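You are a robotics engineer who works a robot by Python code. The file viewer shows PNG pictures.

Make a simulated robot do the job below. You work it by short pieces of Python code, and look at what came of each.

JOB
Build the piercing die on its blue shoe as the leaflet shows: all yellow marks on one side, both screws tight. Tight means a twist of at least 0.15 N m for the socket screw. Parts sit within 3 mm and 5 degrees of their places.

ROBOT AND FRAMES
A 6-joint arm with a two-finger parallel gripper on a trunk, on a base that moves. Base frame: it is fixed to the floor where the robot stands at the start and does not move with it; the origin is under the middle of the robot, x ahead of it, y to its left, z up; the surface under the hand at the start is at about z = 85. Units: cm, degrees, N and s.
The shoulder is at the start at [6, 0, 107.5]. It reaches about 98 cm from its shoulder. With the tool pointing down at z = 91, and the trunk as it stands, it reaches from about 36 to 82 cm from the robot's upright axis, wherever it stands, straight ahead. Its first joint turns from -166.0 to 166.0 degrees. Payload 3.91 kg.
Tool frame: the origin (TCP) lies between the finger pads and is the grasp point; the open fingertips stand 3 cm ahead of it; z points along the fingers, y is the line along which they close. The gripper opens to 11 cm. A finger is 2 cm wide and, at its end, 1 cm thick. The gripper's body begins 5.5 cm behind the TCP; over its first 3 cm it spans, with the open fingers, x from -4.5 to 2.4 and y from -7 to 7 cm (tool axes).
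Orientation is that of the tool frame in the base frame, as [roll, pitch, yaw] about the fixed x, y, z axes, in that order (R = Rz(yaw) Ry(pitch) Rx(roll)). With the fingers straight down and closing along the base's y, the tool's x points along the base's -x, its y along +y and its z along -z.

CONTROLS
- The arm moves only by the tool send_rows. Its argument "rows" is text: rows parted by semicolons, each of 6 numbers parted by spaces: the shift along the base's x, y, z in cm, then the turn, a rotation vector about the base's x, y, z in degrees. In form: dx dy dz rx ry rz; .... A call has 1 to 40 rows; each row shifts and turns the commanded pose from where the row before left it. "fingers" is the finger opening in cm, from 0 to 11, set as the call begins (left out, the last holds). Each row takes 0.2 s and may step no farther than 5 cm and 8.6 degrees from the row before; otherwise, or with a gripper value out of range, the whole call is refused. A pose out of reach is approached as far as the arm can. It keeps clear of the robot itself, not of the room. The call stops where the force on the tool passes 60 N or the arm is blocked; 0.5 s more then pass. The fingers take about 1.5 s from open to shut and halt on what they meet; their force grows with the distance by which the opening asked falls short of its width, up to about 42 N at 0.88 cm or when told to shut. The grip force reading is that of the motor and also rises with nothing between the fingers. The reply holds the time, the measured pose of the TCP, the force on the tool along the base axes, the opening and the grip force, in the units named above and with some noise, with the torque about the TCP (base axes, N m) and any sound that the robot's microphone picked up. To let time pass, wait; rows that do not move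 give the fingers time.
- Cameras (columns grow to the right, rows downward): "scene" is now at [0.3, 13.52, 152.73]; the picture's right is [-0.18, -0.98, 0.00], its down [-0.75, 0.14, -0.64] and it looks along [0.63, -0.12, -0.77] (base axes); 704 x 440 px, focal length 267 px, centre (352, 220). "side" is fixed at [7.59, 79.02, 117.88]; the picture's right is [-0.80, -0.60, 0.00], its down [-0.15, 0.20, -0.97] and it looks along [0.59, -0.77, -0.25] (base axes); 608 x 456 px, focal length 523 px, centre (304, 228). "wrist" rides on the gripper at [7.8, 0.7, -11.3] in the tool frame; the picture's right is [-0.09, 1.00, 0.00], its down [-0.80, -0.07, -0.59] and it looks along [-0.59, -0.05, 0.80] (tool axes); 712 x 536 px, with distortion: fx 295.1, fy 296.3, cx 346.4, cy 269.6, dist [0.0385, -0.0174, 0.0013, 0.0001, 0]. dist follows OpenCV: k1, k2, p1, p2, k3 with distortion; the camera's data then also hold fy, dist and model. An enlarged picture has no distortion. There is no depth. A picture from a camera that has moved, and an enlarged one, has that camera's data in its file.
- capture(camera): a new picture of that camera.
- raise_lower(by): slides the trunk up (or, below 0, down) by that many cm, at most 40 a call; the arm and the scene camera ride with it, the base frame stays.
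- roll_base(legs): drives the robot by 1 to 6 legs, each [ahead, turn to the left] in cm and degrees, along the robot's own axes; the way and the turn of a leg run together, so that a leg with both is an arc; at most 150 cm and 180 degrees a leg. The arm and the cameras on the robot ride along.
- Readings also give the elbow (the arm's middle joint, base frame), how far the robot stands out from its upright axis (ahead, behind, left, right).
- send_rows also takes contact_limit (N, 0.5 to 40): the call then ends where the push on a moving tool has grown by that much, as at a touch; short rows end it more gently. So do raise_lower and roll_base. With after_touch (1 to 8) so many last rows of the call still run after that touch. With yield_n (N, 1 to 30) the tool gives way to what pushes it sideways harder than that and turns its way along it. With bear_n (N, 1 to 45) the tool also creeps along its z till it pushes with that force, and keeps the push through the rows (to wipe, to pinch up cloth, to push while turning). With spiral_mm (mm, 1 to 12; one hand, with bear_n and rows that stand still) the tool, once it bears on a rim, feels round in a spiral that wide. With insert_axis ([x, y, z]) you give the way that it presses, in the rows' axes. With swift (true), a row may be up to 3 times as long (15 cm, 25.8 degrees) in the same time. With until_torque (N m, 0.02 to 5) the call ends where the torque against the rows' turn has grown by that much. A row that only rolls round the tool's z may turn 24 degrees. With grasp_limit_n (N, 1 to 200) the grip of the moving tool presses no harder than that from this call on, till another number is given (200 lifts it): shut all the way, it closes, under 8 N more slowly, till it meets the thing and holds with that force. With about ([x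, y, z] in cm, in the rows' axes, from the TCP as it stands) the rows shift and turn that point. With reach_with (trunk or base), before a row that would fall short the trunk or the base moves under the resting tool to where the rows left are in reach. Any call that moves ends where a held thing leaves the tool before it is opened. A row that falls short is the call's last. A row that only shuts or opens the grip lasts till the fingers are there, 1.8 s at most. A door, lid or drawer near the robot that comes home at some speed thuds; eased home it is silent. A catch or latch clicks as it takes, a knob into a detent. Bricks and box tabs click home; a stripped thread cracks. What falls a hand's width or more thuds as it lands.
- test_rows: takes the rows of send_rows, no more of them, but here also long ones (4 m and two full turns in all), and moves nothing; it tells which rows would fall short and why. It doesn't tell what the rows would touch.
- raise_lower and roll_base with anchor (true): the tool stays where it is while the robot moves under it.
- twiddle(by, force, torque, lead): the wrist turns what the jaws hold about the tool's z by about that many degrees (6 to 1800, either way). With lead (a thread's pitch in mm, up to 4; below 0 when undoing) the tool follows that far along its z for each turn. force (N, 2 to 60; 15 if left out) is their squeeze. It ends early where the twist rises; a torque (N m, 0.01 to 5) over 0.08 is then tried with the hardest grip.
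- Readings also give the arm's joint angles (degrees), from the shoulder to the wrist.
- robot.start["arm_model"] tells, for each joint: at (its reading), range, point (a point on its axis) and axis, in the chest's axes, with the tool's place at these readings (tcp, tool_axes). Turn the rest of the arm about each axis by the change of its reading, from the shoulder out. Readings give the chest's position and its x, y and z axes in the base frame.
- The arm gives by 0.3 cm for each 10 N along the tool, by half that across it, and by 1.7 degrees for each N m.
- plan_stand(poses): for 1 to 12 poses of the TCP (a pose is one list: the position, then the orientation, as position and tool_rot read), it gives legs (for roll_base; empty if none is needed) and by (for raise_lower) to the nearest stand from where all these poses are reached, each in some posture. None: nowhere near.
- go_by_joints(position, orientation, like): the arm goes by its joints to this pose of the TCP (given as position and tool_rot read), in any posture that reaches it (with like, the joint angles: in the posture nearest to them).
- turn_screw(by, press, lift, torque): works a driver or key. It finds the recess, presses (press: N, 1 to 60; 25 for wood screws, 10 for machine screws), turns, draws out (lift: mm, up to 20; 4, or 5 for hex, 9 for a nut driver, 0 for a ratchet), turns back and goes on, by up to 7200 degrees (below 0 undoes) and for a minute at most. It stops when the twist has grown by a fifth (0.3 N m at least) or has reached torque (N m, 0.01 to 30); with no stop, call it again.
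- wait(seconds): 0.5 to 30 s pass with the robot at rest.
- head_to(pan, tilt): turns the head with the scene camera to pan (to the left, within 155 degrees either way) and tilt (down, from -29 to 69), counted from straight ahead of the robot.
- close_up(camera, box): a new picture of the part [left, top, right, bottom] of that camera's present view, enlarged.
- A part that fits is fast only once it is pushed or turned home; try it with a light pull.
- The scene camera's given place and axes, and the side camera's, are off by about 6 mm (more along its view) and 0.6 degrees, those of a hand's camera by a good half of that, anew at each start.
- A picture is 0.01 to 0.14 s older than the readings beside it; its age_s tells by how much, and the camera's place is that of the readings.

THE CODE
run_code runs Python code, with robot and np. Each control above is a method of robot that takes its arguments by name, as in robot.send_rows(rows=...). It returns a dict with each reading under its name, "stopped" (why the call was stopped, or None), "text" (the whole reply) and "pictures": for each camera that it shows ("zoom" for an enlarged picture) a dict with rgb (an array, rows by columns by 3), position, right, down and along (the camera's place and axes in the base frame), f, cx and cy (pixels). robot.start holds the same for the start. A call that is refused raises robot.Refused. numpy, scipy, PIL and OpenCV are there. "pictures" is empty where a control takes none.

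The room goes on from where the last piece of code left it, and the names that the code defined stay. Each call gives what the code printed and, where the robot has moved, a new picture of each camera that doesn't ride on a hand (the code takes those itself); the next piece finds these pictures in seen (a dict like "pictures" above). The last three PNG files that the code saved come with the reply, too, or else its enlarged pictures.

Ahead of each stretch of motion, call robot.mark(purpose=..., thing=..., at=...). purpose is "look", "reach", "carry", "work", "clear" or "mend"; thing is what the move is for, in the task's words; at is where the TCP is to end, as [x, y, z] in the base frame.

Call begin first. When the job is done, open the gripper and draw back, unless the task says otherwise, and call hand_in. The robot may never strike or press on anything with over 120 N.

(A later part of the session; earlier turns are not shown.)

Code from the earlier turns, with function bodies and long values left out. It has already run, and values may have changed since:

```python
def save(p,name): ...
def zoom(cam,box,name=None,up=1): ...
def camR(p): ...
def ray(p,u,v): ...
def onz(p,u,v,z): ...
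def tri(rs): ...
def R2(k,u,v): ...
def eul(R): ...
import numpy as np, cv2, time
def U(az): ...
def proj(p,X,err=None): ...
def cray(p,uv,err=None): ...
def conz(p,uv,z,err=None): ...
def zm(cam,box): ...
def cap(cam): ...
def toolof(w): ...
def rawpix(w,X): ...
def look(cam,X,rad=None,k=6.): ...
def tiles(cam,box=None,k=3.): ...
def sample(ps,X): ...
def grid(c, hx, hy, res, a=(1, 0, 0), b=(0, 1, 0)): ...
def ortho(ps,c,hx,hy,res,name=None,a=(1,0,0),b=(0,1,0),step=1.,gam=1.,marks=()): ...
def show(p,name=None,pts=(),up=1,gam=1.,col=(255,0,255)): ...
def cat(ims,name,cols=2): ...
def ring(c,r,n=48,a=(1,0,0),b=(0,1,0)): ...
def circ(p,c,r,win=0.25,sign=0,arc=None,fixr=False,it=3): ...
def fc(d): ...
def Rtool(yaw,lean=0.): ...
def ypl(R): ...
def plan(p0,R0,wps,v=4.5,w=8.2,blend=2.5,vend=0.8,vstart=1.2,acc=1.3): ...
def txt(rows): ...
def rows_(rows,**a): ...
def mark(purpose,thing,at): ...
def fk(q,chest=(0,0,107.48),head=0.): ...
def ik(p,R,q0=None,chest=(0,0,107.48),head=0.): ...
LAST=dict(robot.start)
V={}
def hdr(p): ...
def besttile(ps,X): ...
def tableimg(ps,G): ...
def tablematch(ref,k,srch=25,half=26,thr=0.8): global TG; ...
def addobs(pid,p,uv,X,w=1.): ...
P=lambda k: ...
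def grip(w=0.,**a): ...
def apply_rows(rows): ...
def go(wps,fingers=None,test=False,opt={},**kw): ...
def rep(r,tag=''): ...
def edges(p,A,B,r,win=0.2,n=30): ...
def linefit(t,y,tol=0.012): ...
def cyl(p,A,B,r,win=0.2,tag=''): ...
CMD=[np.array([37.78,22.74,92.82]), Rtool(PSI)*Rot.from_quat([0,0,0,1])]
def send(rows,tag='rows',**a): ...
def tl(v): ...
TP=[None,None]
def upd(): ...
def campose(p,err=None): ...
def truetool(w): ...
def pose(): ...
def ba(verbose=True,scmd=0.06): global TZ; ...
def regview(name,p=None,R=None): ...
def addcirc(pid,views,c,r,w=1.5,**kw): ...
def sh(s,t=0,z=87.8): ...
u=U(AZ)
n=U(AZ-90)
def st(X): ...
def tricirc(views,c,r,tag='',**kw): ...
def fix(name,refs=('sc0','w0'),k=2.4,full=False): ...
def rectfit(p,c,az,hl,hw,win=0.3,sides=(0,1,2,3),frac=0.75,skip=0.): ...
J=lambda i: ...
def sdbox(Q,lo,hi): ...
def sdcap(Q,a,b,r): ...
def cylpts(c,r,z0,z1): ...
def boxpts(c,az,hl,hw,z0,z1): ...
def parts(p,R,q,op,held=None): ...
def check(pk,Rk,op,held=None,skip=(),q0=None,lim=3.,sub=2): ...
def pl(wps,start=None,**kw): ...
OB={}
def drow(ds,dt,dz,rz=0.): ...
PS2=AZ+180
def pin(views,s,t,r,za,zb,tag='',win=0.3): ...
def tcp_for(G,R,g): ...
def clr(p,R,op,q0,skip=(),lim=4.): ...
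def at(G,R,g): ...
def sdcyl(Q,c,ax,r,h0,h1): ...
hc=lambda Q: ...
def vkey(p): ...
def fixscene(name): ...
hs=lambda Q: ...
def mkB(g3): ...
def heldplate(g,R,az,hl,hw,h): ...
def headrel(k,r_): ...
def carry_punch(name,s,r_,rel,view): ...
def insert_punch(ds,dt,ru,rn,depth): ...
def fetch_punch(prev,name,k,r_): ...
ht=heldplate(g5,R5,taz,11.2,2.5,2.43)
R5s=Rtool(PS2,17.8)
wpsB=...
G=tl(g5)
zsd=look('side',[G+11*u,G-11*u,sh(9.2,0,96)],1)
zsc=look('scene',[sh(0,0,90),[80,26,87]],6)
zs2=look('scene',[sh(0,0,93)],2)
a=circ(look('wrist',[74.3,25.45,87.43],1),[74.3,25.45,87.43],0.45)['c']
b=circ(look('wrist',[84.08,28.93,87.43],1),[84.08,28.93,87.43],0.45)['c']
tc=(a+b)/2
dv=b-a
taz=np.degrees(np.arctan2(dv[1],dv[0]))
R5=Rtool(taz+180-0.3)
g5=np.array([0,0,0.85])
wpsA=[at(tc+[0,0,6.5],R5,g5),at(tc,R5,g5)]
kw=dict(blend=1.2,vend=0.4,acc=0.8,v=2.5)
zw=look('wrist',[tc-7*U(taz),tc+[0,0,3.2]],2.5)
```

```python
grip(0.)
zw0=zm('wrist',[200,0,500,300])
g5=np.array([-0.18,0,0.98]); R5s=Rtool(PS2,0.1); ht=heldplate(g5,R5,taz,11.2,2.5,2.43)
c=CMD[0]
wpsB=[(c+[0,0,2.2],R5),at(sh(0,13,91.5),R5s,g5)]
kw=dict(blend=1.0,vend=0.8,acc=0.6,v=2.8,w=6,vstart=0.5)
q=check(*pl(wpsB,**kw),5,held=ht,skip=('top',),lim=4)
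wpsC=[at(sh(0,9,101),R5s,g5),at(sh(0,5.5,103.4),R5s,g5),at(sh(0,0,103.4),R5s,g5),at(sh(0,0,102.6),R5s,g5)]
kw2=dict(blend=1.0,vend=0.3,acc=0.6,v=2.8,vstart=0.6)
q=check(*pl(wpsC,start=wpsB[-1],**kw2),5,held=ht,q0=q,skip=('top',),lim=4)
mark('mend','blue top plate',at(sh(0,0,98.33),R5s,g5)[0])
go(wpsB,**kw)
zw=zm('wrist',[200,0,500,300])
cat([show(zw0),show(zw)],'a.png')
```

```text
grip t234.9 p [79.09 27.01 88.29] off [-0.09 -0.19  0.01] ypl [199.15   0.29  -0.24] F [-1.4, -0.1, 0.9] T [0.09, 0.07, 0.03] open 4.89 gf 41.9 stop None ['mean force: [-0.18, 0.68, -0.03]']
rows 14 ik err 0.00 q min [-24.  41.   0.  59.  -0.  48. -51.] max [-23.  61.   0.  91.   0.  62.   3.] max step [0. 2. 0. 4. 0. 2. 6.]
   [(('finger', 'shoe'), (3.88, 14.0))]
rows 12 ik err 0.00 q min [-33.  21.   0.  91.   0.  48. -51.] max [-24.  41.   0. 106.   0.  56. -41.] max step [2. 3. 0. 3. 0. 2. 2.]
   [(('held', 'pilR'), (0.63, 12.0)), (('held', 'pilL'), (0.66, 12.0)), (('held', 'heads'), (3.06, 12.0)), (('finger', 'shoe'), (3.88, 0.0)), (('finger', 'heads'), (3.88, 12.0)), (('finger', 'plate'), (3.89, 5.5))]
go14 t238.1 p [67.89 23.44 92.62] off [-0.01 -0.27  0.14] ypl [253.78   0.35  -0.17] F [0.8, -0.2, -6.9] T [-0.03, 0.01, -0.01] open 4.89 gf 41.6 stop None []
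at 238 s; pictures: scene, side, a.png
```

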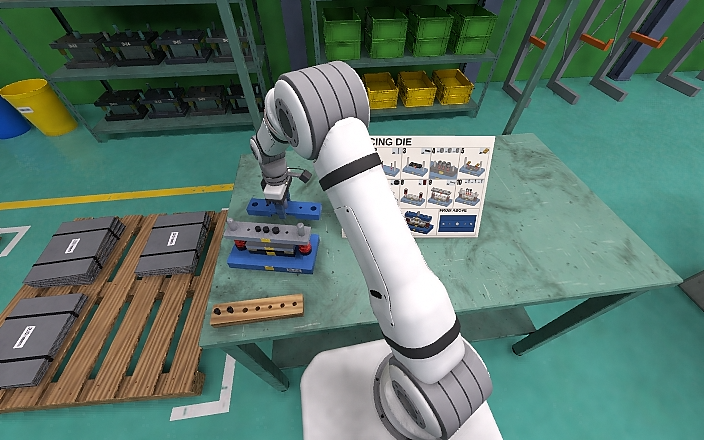

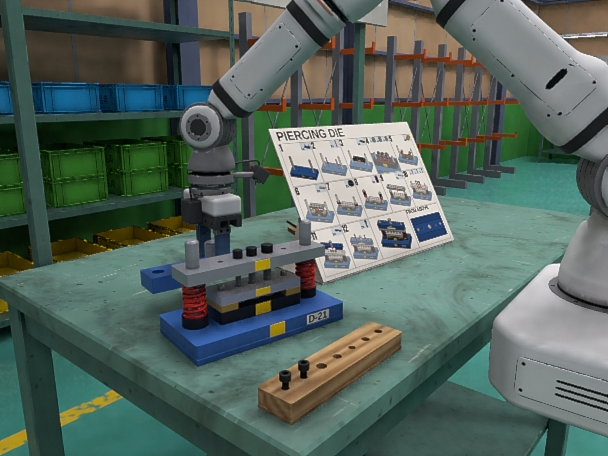

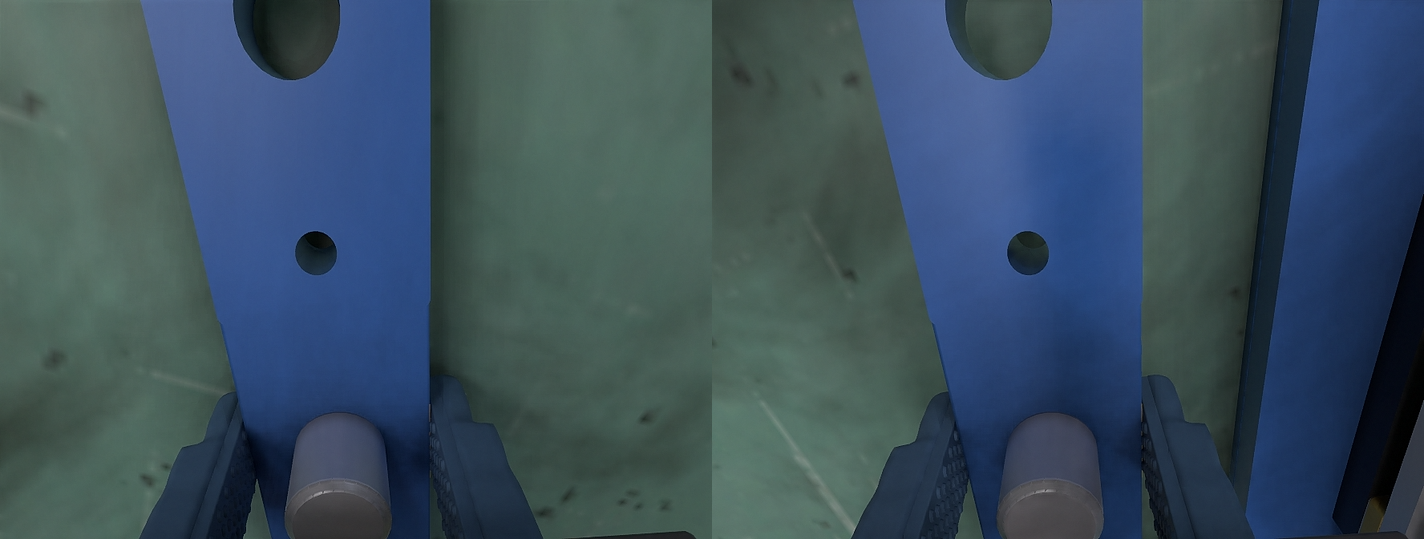

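```python
import inspect
mark('carry','blue top plate',at(sh(0,0,98.33),R5s,g5)[0])
r=go(wpsC,**kw2)
fix('w29'); G=tl(g5); print(st(G), pose())
zw=look('wrist',[G+11*u,G-11*u,G+[0,0,-5]],2); zsd=look('side',[G+11*u,G-11*u,G+[0,0,-8]],2); zsc=look('scene',[G+11*u,G-11*u,G+[0,0,-8]],2)
print(type(zw))
show(cap('wrist'),'a.png',gam=0.8)
show(zsd if not isinstance(zsd,list) else zsd[0],'b.png',gam=0.8)
show(zsc if not isinstance(zsc,list) else zsc[0],'c.png',gam=0.8)
```

```text
go12 t240.8 p [ 55.54  26.91 103.63] off [ 0.13 -0.38  0.05] ypl [253.6    0.42  -0.12] F [-0.7, -0.1, -7.2] T [0.01, -0.05, -0.01] open 4.89 gf 41.1 stop None []
sc0 w29 63 matches; shift [ 0.097 -0.139  0.   ] sd [0.028 0.021 0.   ]
w0 w29 43 matches; shift [ 0.12  -0.125  0.   ] sd [0.035 0.015 0.   ]
fix [-0.084  0.13   0.059 -0.049  0.048  0.076] true-cmd [ 0.031 -0.257  0.098] ypl [253.67   0.36  -0.09]
[ -0.234   0.102 102.7  ] (array([ 55.438,  27.032, 103.678]), Rotation.from_matrix(array([[-0.281, -0.96 ,  0.003],
                            [-0.96 ,  0.281,  0.006],
                            [-0.006, -0.002, -1.   ]])))
<class 'dict'>
at 241 s; pictures: scene, side, a.png, b.png, c.png
```

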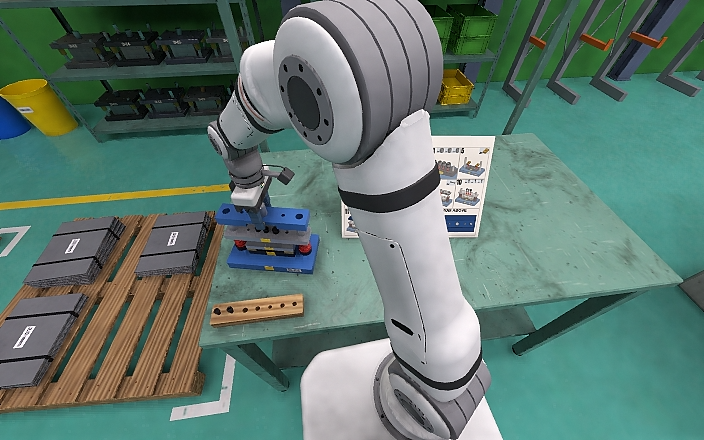

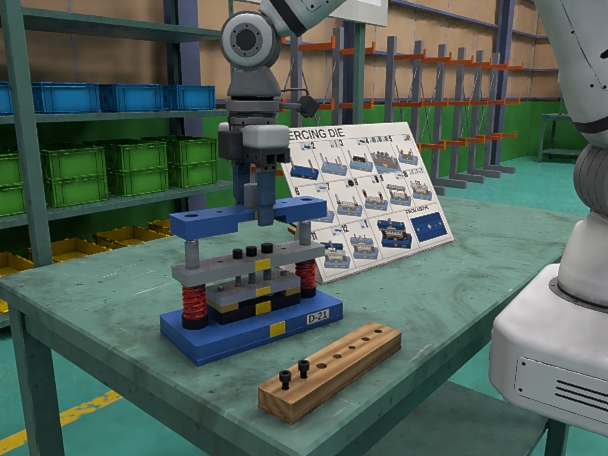

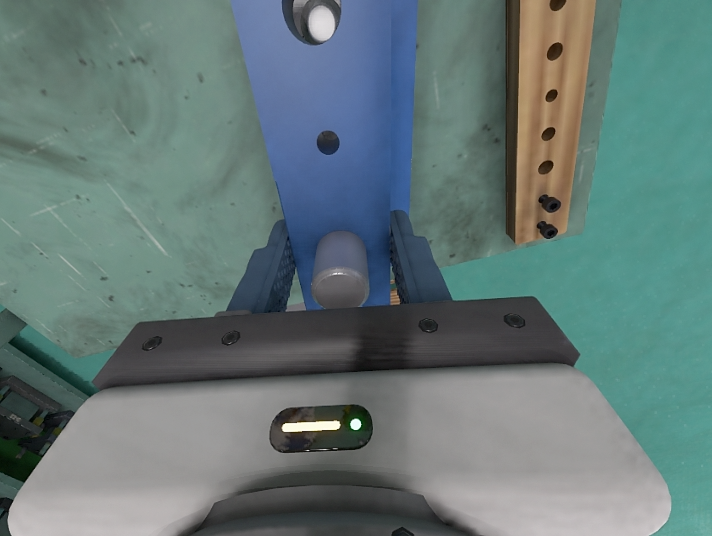

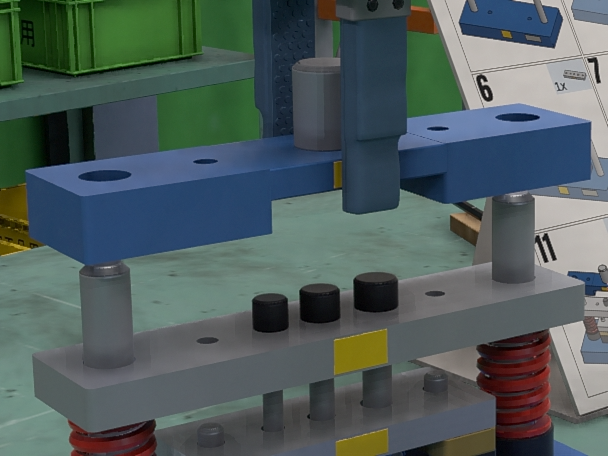

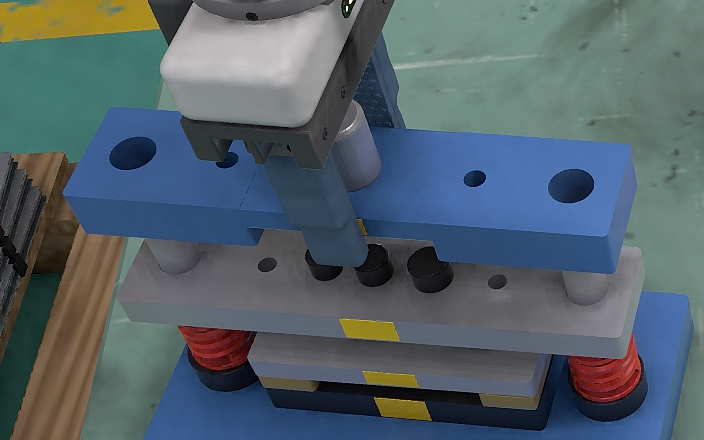

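```python
res={}
for s,r_ in ((-9.2,0.925),(9.2,0.925),(-5.2,0.45),(5.2,0.45)):
    c=G+s*u
    vs=[look('side',[c],1.6),look('scene',[c],1.6)]
    if s<0: vs.append(look('wrist',[c],1.6))
    res[s]=tricirc(vs,c,r_,'hole %.1f'%s,win=0.35)
# pillars now
for s in (9.2,-9.2):
    vs=[look('side',[sh(s,0,98)],2.5),look('scene',[sh(s,0,97.5)],2.5)]
    try: pin(vs,s,0,0.9,96.2,97.6,'pillar %.1f'%s)
    except Exception as e: print(e)
zw=look('wrist',[G-9.2*u,sh(-9.2,0,99.5)],2)
show(zw,'a.png',[ring(sh(-9.2,0,99.52),0.7),ring(G-9.2*u,0.925)],gam=0.7)
zs=look('side',[sh(9.2,0,100)],3.5); show(zs,'b.png',[ring(sh(9.2,0,99.52),0.7),ring(G+9.2*u,0.925)],gam=0.7)
```

```text
side [ -9.468   0.073 102.7  ] r0.916 n51
    scene [ -9.463   0.11  102.7  ] r0.925 n87
    wrist [ -9.444   0.104 102.7  ] r0.914 n39
hole -9.2 shoe coords [ -9.462   0.098 102.7  ] [0.02, 0.009, 0.019]
    side [  8.882   0.255 102.7  ] r0.927 n63
    scene [  8.974   0.194 102.7  ] r0.923 n86
hole 9.2 shoe coords [  8.937   0.153 102.735] [0.012, 0.012]
    side [ -5.481   0.124 102.7  ] r0.429 n60
    scene [ -5.459   0.13  102.7  ] r0.443 n87
    wrist [ -5.45    0.098 102.7  ] r0.459 n90
hole -5.2 shoe coords [ -5.462   0.103 102.713] [0.009, 0.013, 0.01]
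    side [  4.892   0.205 102.7  ] r0.444 n75
    scene [  4.961   0.18  102.7  ] r0.449 n63
hole 5.2 shoe coords [  4.933   0.145 102.725] [0.013, 0.013]
     side dir [0.65 0.76 0.  ] offA 0.005 offB -0.002 r 0.896 n 29
     scene dir [-0.41  0.91  0.  ] offA -0.013 offB 0.026 r 0.908 n 7
pillar 9.2 at 96.2 [9.198 0.017] at 97.6 [ 9.211 -0.028]
     side dir [0.8 0.6 0. ] offA -0.274 offB -0.030 r 0.965 n 5
expected 1D vector for x
at 241 s; pictures: a.png, b.png
```

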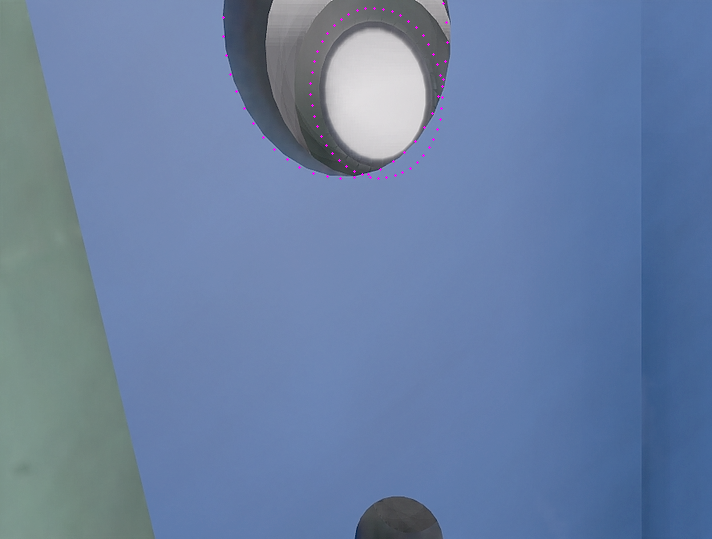

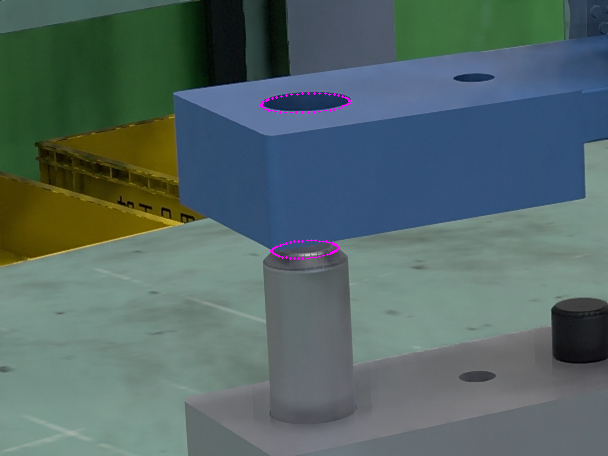

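```python
r=send([drow(0.16,-0.08,-0.25,0.1),drow(0.105,-0.055,-0.25,0.07)])
fix('w30'); G=tl(g5); print(st(G))
def tpmeas(G,ss=((-9.2,0.925),(9.2,0.925),(-5.2,0.45),(5.2,0.45))):
    res={}
    for s,r_ in ss:
        c=G+s*u
        vs=[look('side',[c],1.6),look('scene',[c],1.6)]
        if s<0: vs.append(look('wrist',[c],1.6))
        res[s]=tricirc(vs,c,r_,'hole %.1f'%s,win=0.3)
    return res
res=tpmeas(G)
```

```text
rows2 t241.6 p [ 55.45  27.28 103.05] off [ 0.1  -0.3  -0.03] ypl [254.11   0.41  -0.03] F [0.4, -0.1, -6.8] T [-0.08, -0.01, -0.01] open 4.89 gf 41.4 stop None []
sc0 w30 59 matches; shift [ 0.068 -0.068  0.   ] sd [0.029 0.023 0.   ]
w0 w30 38 matches; shift [ 0.076 -0.053  0.   ] sd [0.029 0.018 0.   ]
fix [-0.054  0.096  0.04  -0.106  0.023  0.067] true-cmd [ 0.032 -0.226 -0.009] ypl [254.17   0.3   -0.04]
[  0.061  -0.043 102.092]
    side [ -9.249   0.106 102.092] r0.919 n62
    scene [ -9.153   0.062 102.092] r0.927 n88
    wrist [ -9.167   0.018 102.092] r0.939 n51
hole -9.2 shoe coords [ -9.169   0.018 102.125] [0.013, 0.013, 0.006]
    side [  9.202  -0.015 102.092] r0.925 n71
    scene [  9.273  -0.031 102.092] r0.928 n83
hole 9.2 shoe coords [  9.238  -0.07  102.119] [0.016, 0.016]
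    side [ -5.223   0.064 102.092] r0.436 n75
    scene [ -5.146   0.041 102.092] r0.447 n87
    wrist [ -5.154  -0.001 102.092] r0.459 n90
hole -5.2 shoe coords [ -5.165  -0.001 102.121] [0.015, 0.014, 0.005]
    side [  5.189   0.016 102.092] r0.444 n75
    scene [  5.271  -0.008 102.092] r0.447 n64
hole 5.2 shoe coords [  5.235  -0.05  102.123] [0.016, 0.016]
at 242 s; pictures: scene, side, 1022_zoom.png, 1024_zoom.png, 1026_zoom.png
```

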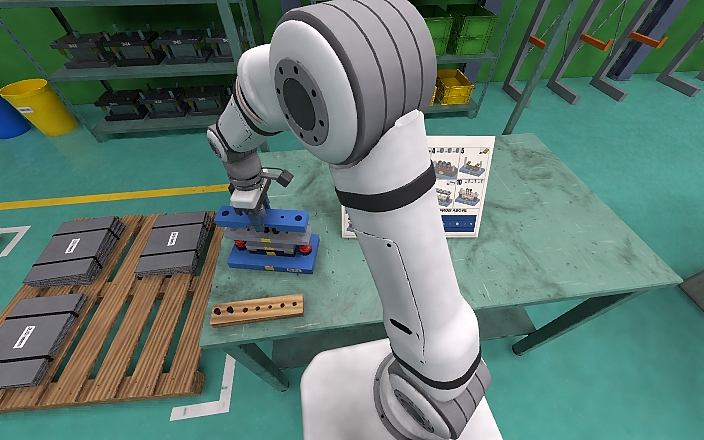

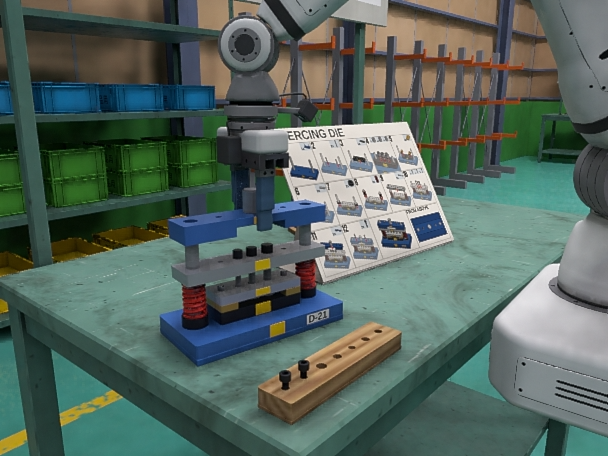

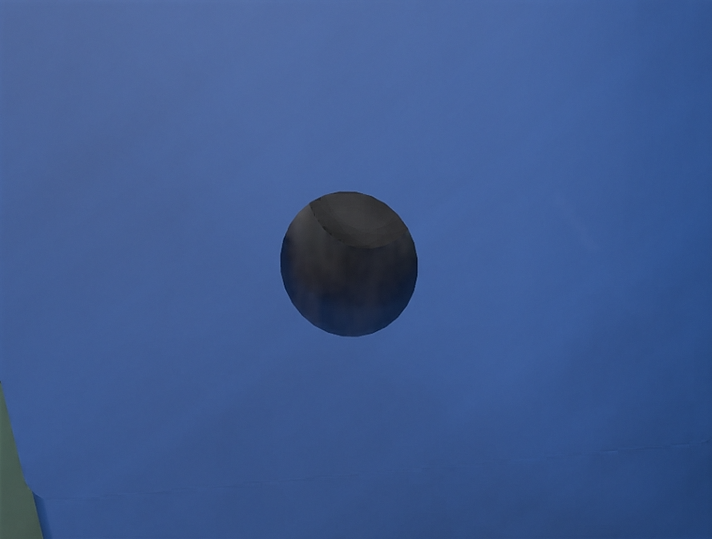

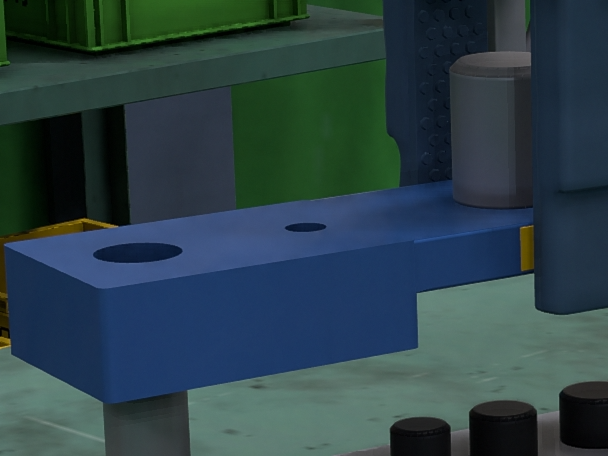

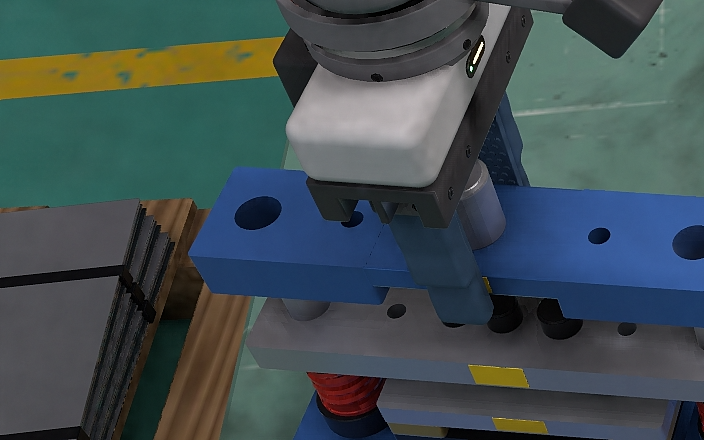

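```python
rows=[drow(-0.025,0.01,-0.2,-0.12),drow(0,0,-0.25),drow(0,0,-0.3)]+[drow(0,0,-0.45)]*6+[drow(0,0,-0.25),drow(0,0,-0.15),drow(0,0,-0.12)]
r=send(rows,contact_limit=9)
fix('w31'); G=tl(g5); print(st(G))
show(look('side',[sh(11,0,98),sh(-11,0,98),sh(0,0,88)],1.5),'a.png',up=1.5,gam=0.8)
```

```text
rows12 t244.1 p [55.43 27.37 99.37] off [ 0.07 -0.18  0.26] ypl [253.84   0.36  -0.27] F [3.3, -1.0, -3.0] T [-0.35, 0.11, 0.14] open 4.89 gf 41.7 stop None []
sc0 w31 51 matches; shift [0.006 0.005 0.   ] sd [0.029 0.032 0.   ]
w0 w31 38 matches; shift [0.039 0.035 0.   ] sd [0.031 0.033 0.   ]
fix [-0.051 -0.027  0.011 -0.016 -0.056  0.086] true-cmd [ 0.023 -0.209  0.275] ypl [253.92   0.36  -0.33]
[ 0.051 -0.041 98.406]
at 244 s; pictures: scene, side, a.png
```

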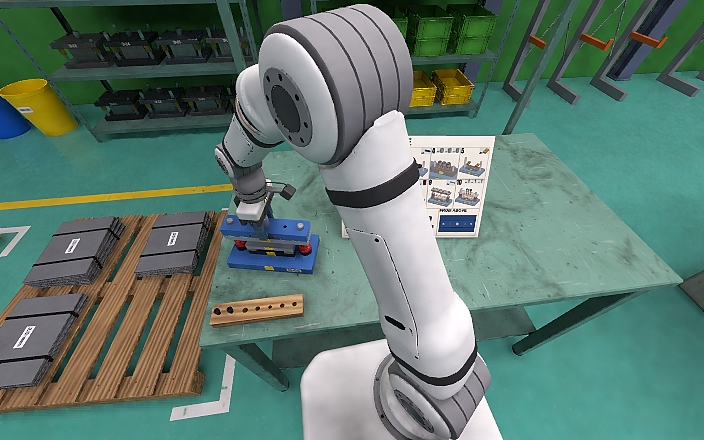

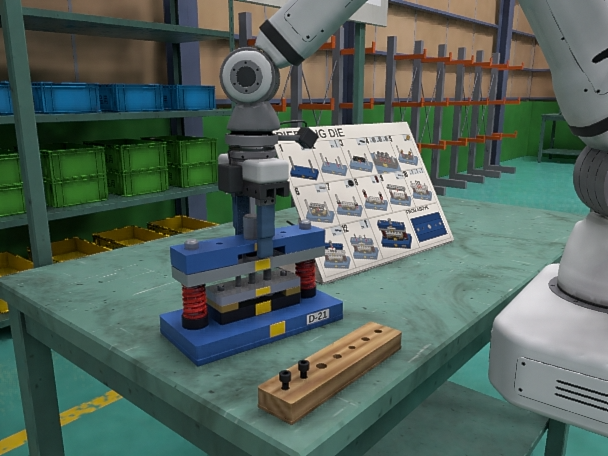

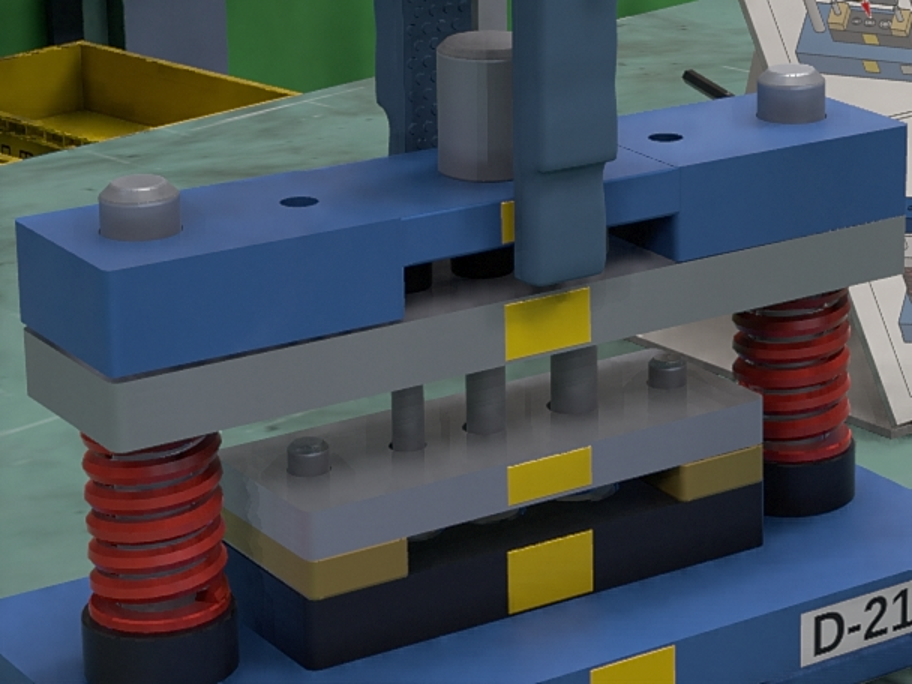

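```python
S={}
for k in ('s1','s2'):
    c=np.array([*P(k)[:2],89.3])
    vs=[look('side',[c],1.6),look('scene',[c],1.6),look('wrist',[c],1.6)]
    S[k]=tricirc(vs,c-[0,0,0.04],0.62,k,win=0.3); print(S[k])
    if k=='s1': v1=vs
cat([show(v,gam=0.6) for v in v1],'a.png')
show(zm('side',[318,190,450,280]) if 'zm' in globals() else None,'b.png',up=1.6)
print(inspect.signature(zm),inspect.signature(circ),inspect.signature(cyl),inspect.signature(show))
```

```text
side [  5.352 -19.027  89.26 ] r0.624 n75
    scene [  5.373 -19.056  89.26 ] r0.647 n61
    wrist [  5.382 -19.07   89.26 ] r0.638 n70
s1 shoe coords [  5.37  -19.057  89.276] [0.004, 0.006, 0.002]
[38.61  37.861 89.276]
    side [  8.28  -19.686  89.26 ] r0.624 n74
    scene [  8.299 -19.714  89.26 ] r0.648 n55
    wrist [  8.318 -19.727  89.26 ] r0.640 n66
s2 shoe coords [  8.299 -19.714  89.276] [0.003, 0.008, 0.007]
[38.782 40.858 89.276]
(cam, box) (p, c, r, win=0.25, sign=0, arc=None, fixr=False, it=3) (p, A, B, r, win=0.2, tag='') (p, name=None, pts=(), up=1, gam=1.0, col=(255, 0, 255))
at 244 s; pictures: a.png, b.png
```

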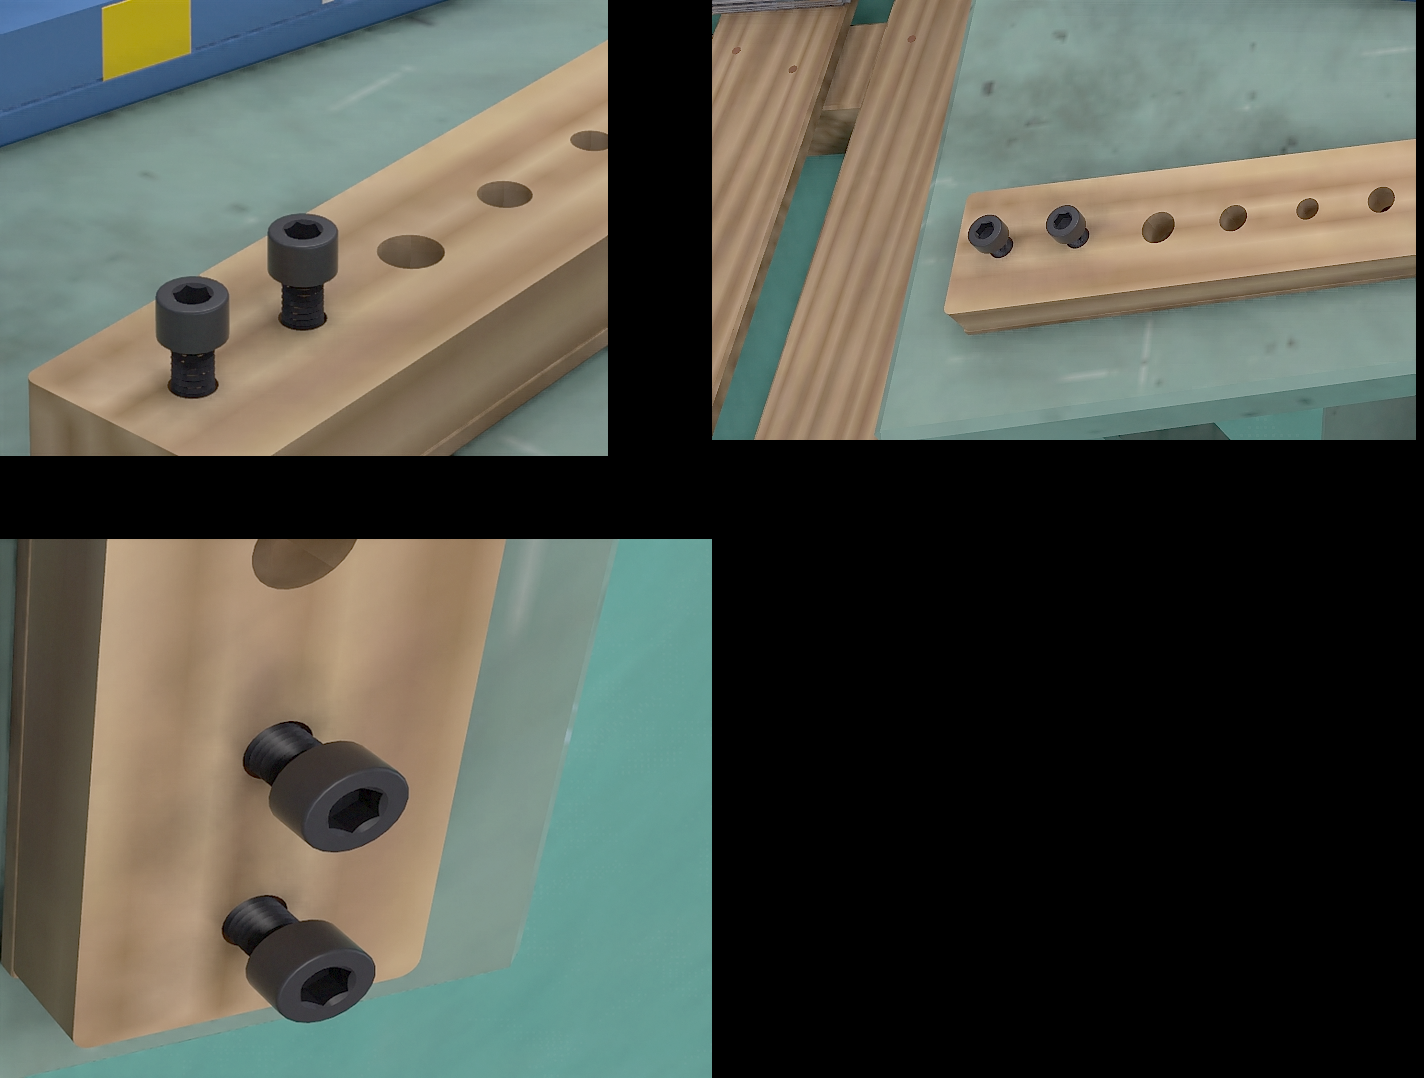

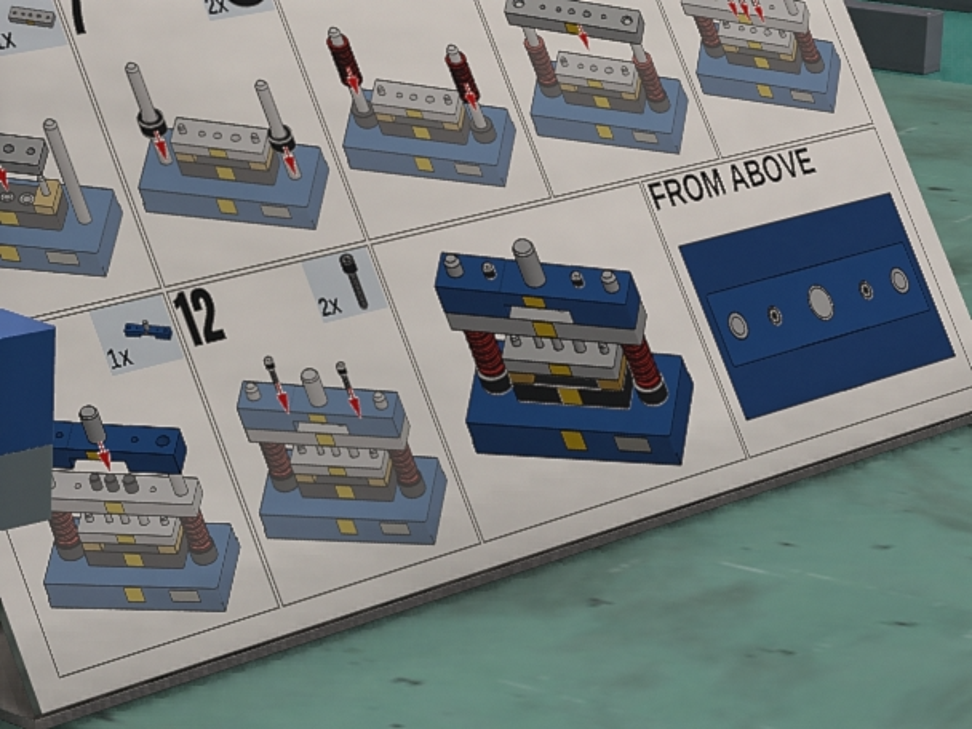

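```python
w_=-0.3*n; d_=0.04*n
r=send([[d_[0],d_[1],-0.1,w_[0],w_[1],0]],contact_limit=12)
OB.pop('top',None)
print({k:OB[k] for k in ('plate','heads','rack')})
show(look('side',[sh(11,0,98),sh(-11,0,98),sh(0,0,94)],1.5),'a.png',up=1.5,gam=0.8)
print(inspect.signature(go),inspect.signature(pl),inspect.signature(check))
```

```text
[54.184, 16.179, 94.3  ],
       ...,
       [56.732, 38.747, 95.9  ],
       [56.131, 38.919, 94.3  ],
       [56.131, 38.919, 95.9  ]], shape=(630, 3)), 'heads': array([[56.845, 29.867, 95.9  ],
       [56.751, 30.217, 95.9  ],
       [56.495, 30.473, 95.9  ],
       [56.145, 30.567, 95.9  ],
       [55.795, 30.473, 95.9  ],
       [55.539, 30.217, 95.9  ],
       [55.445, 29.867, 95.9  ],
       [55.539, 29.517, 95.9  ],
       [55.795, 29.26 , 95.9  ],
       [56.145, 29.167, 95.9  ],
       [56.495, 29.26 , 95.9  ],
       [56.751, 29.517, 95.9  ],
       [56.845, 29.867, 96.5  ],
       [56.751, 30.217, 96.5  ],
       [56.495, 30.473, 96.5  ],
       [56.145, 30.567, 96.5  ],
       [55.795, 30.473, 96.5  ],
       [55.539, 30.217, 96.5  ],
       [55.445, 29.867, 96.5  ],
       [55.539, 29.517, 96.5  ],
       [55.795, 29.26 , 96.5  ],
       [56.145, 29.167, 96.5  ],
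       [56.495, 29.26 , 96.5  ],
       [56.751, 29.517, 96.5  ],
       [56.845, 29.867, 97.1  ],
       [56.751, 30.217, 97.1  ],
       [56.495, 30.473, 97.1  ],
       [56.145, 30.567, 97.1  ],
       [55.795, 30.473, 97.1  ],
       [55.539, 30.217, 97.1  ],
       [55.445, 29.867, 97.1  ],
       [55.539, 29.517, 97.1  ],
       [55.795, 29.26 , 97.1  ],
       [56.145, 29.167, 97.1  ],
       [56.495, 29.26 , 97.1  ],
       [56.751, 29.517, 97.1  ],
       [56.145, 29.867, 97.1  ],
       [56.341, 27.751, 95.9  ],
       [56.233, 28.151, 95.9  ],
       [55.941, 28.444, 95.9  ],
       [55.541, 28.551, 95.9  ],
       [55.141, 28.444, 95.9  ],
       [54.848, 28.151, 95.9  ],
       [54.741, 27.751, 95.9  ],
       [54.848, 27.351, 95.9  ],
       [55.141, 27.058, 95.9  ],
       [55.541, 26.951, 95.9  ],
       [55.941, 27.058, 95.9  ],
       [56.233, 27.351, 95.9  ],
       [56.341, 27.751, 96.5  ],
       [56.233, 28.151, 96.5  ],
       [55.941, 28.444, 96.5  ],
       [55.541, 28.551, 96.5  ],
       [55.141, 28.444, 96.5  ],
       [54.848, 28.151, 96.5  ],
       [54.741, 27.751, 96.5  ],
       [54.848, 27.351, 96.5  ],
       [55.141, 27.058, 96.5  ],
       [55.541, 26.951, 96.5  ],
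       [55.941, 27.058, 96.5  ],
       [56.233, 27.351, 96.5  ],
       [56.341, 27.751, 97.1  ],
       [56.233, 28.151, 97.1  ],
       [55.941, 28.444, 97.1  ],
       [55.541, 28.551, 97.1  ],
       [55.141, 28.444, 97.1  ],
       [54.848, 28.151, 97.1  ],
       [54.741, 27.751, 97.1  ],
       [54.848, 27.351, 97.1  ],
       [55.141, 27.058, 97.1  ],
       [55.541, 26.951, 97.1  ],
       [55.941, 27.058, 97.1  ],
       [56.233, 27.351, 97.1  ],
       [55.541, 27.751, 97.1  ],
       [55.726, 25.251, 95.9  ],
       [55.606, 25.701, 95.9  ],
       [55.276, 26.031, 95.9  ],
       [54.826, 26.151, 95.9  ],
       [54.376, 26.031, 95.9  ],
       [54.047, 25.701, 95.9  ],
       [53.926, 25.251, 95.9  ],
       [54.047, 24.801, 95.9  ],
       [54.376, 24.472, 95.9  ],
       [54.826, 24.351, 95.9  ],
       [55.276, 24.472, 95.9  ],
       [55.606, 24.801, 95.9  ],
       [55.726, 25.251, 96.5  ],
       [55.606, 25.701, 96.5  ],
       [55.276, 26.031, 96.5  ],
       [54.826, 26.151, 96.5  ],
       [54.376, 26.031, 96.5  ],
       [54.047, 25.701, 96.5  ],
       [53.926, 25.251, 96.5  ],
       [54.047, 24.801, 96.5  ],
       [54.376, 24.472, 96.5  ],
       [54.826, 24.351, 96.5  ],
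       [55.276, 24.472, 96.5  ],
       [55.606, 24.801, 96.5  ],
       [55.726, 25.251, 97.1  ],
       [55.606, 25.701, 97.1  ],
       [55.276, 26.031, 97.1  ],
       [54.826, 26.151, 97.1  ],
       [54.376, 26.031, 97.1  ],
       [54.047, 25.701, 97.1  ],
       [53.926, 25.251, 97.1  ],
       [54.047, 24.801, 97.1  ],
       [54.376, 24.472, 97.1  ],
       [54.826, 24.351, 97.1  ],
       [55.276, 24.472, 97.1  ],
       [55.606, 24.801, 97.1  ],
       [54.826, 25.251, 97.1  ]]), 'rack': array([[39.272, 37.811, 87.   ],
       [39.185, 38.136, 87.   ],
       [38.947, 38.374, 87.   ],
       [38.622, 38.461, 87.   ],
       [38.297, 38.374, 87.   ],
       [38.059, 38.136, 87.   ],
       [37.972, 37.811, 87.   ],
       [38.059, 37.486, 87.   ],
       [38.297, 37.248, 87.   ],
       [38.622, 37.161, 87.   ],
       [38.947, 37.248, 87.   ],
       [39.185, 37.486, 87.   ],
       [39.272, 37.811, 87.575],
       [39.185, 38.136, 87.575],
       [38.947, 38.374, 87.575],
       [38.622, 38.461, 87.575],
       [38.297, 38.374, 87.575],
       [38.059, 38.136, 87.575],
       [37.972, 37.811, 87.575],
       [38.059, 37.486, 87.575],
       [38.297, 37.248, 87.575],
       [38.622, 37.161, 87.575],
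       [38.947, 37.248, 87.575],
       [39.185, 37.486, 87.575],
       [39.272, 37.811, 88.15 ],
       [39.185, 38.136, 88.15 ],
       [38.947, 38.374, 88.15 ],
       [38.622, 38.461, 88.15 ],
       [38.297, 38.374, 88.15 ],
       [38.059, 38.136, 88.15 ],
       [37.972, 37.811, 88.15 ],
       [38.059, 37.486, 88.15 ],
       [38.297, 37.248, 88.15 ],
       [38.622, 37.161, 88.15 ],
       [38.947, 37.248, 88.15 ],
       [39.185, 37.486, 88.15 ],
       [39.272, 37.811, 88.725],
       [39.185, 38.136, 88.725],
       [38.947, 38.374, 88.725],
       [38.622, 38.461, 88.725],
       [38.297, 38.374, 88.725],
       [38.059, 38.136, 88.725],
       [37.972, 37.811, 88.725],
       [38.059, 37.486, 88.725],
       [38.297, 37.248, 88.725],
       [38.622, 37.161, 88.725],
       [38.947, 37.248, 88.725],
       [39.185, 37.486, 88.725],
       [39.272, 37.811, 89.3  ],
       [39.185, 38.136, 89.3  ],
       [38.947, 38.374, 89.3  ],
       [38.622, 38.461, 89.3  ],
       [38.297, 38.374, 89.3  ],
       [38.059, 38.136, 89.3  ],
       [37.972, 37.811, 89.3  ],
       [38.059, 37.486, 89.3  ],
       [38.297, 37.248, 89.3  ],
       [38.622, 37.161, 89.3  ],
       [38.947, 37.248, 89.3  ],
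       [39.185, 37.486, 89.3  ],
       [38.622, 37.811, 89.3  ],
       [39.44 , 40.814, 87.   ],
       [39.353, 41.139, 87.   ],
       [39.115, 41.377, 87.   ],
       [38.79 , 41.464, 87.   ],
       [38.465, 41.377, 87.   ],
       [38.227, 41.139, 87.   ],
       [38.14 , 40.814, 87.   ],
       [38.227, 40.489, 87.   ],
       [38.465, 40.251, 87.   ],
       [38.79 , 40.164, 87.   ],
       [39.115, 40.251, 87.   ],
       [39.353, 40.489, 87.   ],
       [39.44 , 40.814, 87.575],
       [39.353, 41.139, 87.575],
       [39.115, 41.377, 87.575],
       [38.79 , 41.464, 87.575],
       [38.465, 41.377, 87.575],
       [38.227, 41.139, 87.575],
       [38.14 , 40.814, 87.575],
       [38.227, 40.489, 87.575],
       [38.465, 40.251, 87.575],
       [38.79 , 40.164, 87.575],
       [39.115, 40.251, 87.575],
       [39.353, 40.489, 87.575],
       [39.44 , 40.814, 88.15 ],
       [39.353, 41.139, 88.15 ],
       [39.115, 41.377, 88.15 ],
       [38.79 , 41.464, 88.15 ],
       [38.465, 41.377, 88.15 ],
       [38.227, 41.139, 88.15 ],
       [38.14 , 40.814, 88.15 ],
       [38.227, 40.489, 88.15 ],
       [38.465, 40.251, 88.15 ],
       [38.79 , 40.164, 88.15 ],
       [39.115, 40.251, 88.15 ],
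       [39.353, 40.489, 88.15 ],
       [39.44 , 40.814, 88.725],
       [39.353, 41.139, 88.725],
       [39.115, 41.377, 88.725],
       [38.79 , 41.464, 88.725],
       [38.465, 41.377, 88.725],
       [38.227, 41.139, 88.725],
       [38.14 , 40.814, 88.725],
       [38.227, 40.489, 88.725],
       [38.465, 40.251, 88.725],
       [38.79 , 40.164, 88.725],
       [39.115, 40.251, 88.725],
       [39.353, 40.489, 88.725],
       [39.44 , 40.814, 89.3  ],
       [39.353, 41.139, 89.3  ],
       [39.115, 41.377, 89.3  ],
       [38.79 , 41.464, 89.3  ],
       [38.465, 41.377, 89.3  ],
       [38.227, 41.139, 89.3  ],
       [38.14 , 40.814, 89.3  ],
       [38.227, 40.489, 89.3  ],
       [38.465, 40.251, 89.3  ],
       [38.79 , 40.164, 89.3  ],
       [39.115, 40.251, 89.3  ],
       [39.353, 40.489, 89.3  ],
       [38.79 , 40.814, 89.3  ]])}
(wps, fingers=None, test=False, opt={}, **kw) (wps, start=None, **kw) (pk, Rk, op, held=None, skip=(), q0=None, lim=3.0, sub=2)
at 245 s; pictures: scene, side, a.png
```

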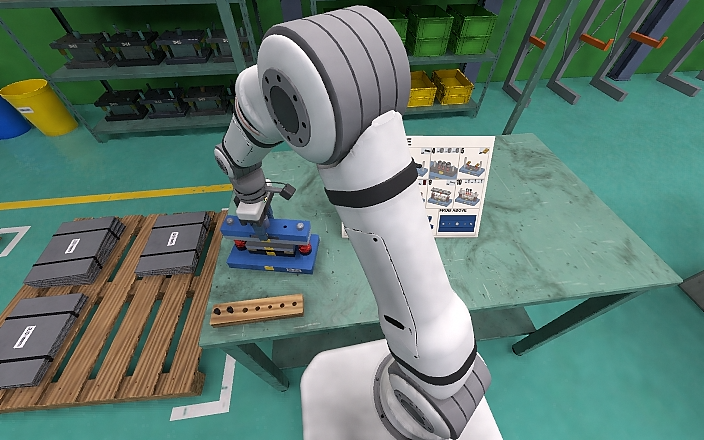

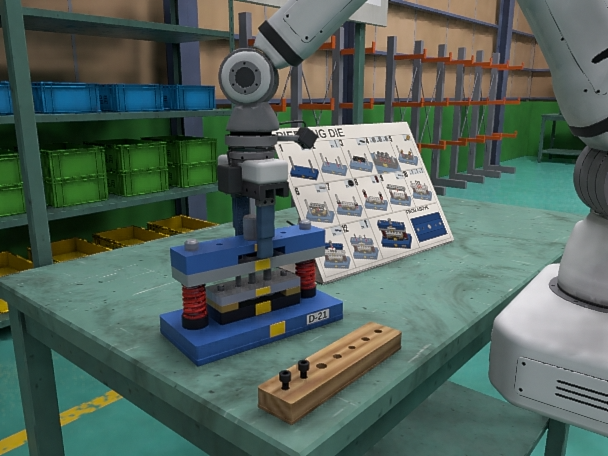

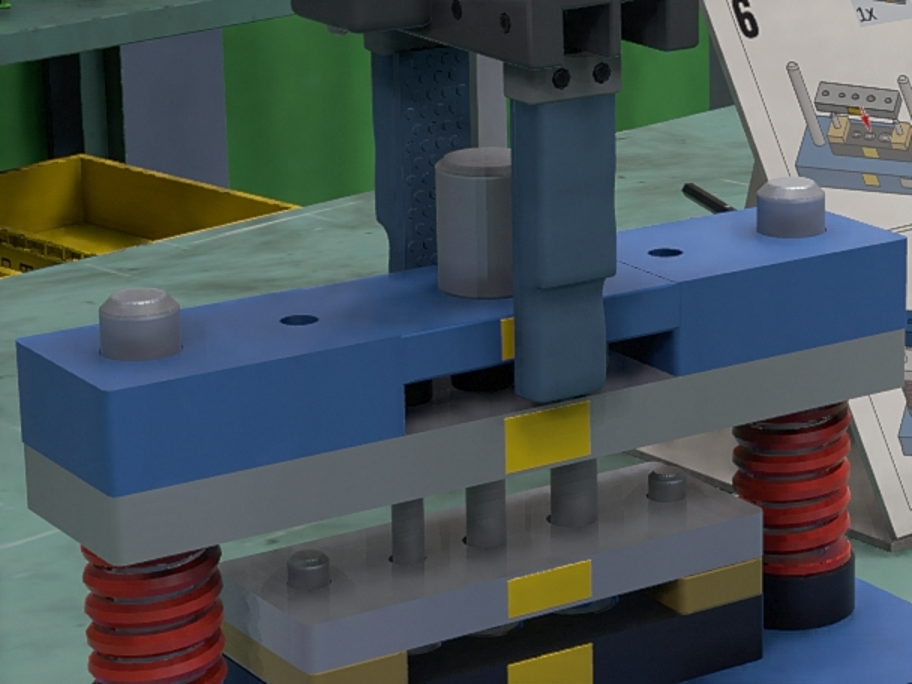

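```python
print(LAST['force'] if isinstance(LAST,dict) and 'force' in LAST else type(LAST))
OB['top']=np.array([sh(s,t,z) for s in np.arange(-11.2,11.3,0.8) for t in np.linspace(-2.5,2.5,6) for z in (96,97.2,98.33)])
OB['shank']=np.array([sh(r_*np.cos(a),r_*np.sin(a),z) for r_ in (0.6,1.25) for a in np.linspace(0,2*np.pi,16,endpoint=False) for z in (98.4,99.5,100.5,101.55)])
RS=Rtool(PS2+0)
S1=np.array([38.61,37.861,89.3]); S2=np.array([38.782,40.858,89.3])
c=CMD[0].copy()
wA=[(np.array([c[0],c[1],106.2]),RS),(sh(2.0,-8,106.2),RS),(S1+[0,0,7.5],RS),(S1+[0,0,4.0],RS)]
kwA=dict(blend=1.5,vend=0.4,acc=0.9,vstart=0.8)
pk,Rk=pl(wA,**kwA); print(len(pk)); print(np.round([st(p) for p in pk],2))
check(pk,Rk,6.4)
```

```text
<class 'dict'>
13
[[  0.06  -0.09  99.01]
 [  0.06  -0.09  99.81]
 [  0.06  -0.09 101.5 ]
 [  0.06  -0.09 104.09]
 [  0.52  -1.97 106.2 ]
 [  1.56  -6.23 106.2 ]
 [  2.63 -10.06 104.45]
 [  3.64 -13.38 101.62]
 [  4.54 -16.34  99.11]
 [  5.22 -18.55  97.08]
 [  5.37 -19.06  94.99]
 [  5.37 -19.06  93.7 ]
 [  5.37 -19.06  93.3 ]]
rows 12 ik err 0.00 q min [-57.  16.   0. 105.  -0.  35. -41.] max [-34.  26.   0. 119.   0.  56. -17.] max step [5. 3. 0. 3. 0. 5. 5.]
   [(('finger', 'top'), (0.61, 0.0)), (('finger', 'plate'), (0.62, 0.0)), (('finger', 'shank'), (1.1, 3.5)), (('finger', 'heads'), (2.34, 1.0)), (('finger', 'rack'), (2.73, 12.0)), (('body', 'shank'), (2.96, 0.0))]
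at 245 s; pictures: none, as the robot has not moved
```

```python
mark('clear','blue top plate',[c[0],c[1],106.2])
send([[0,0,0.3,0,0,0],[0,0,0,0,0,0]],fingers=6.4)
mark('reach','first socket screw',S1+[0,0,2.4])
go(wA,**kwA)
fix('w32'); p,R=upd(); print('tool',p,st(p))
zb=look('wrist',[S1,S1-[0,0,2]],1.3); d=circ(zb,S1-[0,0,0.04],0.64,win=0.3); rel=R.inv().apply(d['c']-p); print(fc(d),'rel',rel)
show(zb,'a.png',[ring(d['c'],d['r'])],gam=0.6)
show(cap('wrist'),'b.png')
HO={}
for s in (5.2,-5.2):
    c_=sh(s,0,98.33); HO[s]=tricirc([look('side',[c_],1.6),look('scene',[c_],1.6)],c_,0.45,'hole',win=0.3)
```

```text
rows2 t245.7 p [55.51 27.3  99.32] off [ 0.12 -0.24  0.01] ypl [253.94   0.06  -0.19] F [0.2, -0.1, 0.1] T [0.0, -0.01, 0.03] open 6.42 gf 0.1 stop None []
go12 t248.4 p [38.66 37.58 93.33] off [ 0.05 -0.28  0.03] ypl [253.9    0.25  -0.32] F [0.1, 0.8, 0.5] T [-0.01, -0.03, 0.0] open 6.42 gf 0.0 stop None []
sc0 w32 13 matches; shift [ 0.219 -0.026  0.   ] sd [0.021 0.026 0.   ]
w0 w32 12 matches; shift [ 0.234 -0.021  0.   ] sd [0.014 0.021 0.   ]
fix [-0.142  0.049 -0.048 -0.049  0.138  0.03 ] true-cmd [-0.122 -0.241 -0.034] ypl [253.93   0.16  -0.21]
tool [38.489 37.621 93.266] [  5.106 -19.107  93.266]
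[38.616 37.867 89.26 ] r0.652 n61 e0.004 rel [-0.261 -0.039  4.007]
    side [ 5.232 -0.052 98.33 ] r0.441 n79
    scene [ 5.168  0.039 98.33 ] r0.427 n39
hole shoe coords [ 5.18   0.056 98.3  ] [0.006, 0.006]
    side [-5.418 -0.15  98.33 ] r0.549 n38
    scene [-5.256 -0.202 98.33 ] r0.341 n36
hole shoe coords [-5.302 -0.28  98.394] [0.028, 0.028]
at 248 s; pictures: scene, side, a.png, b.png
```

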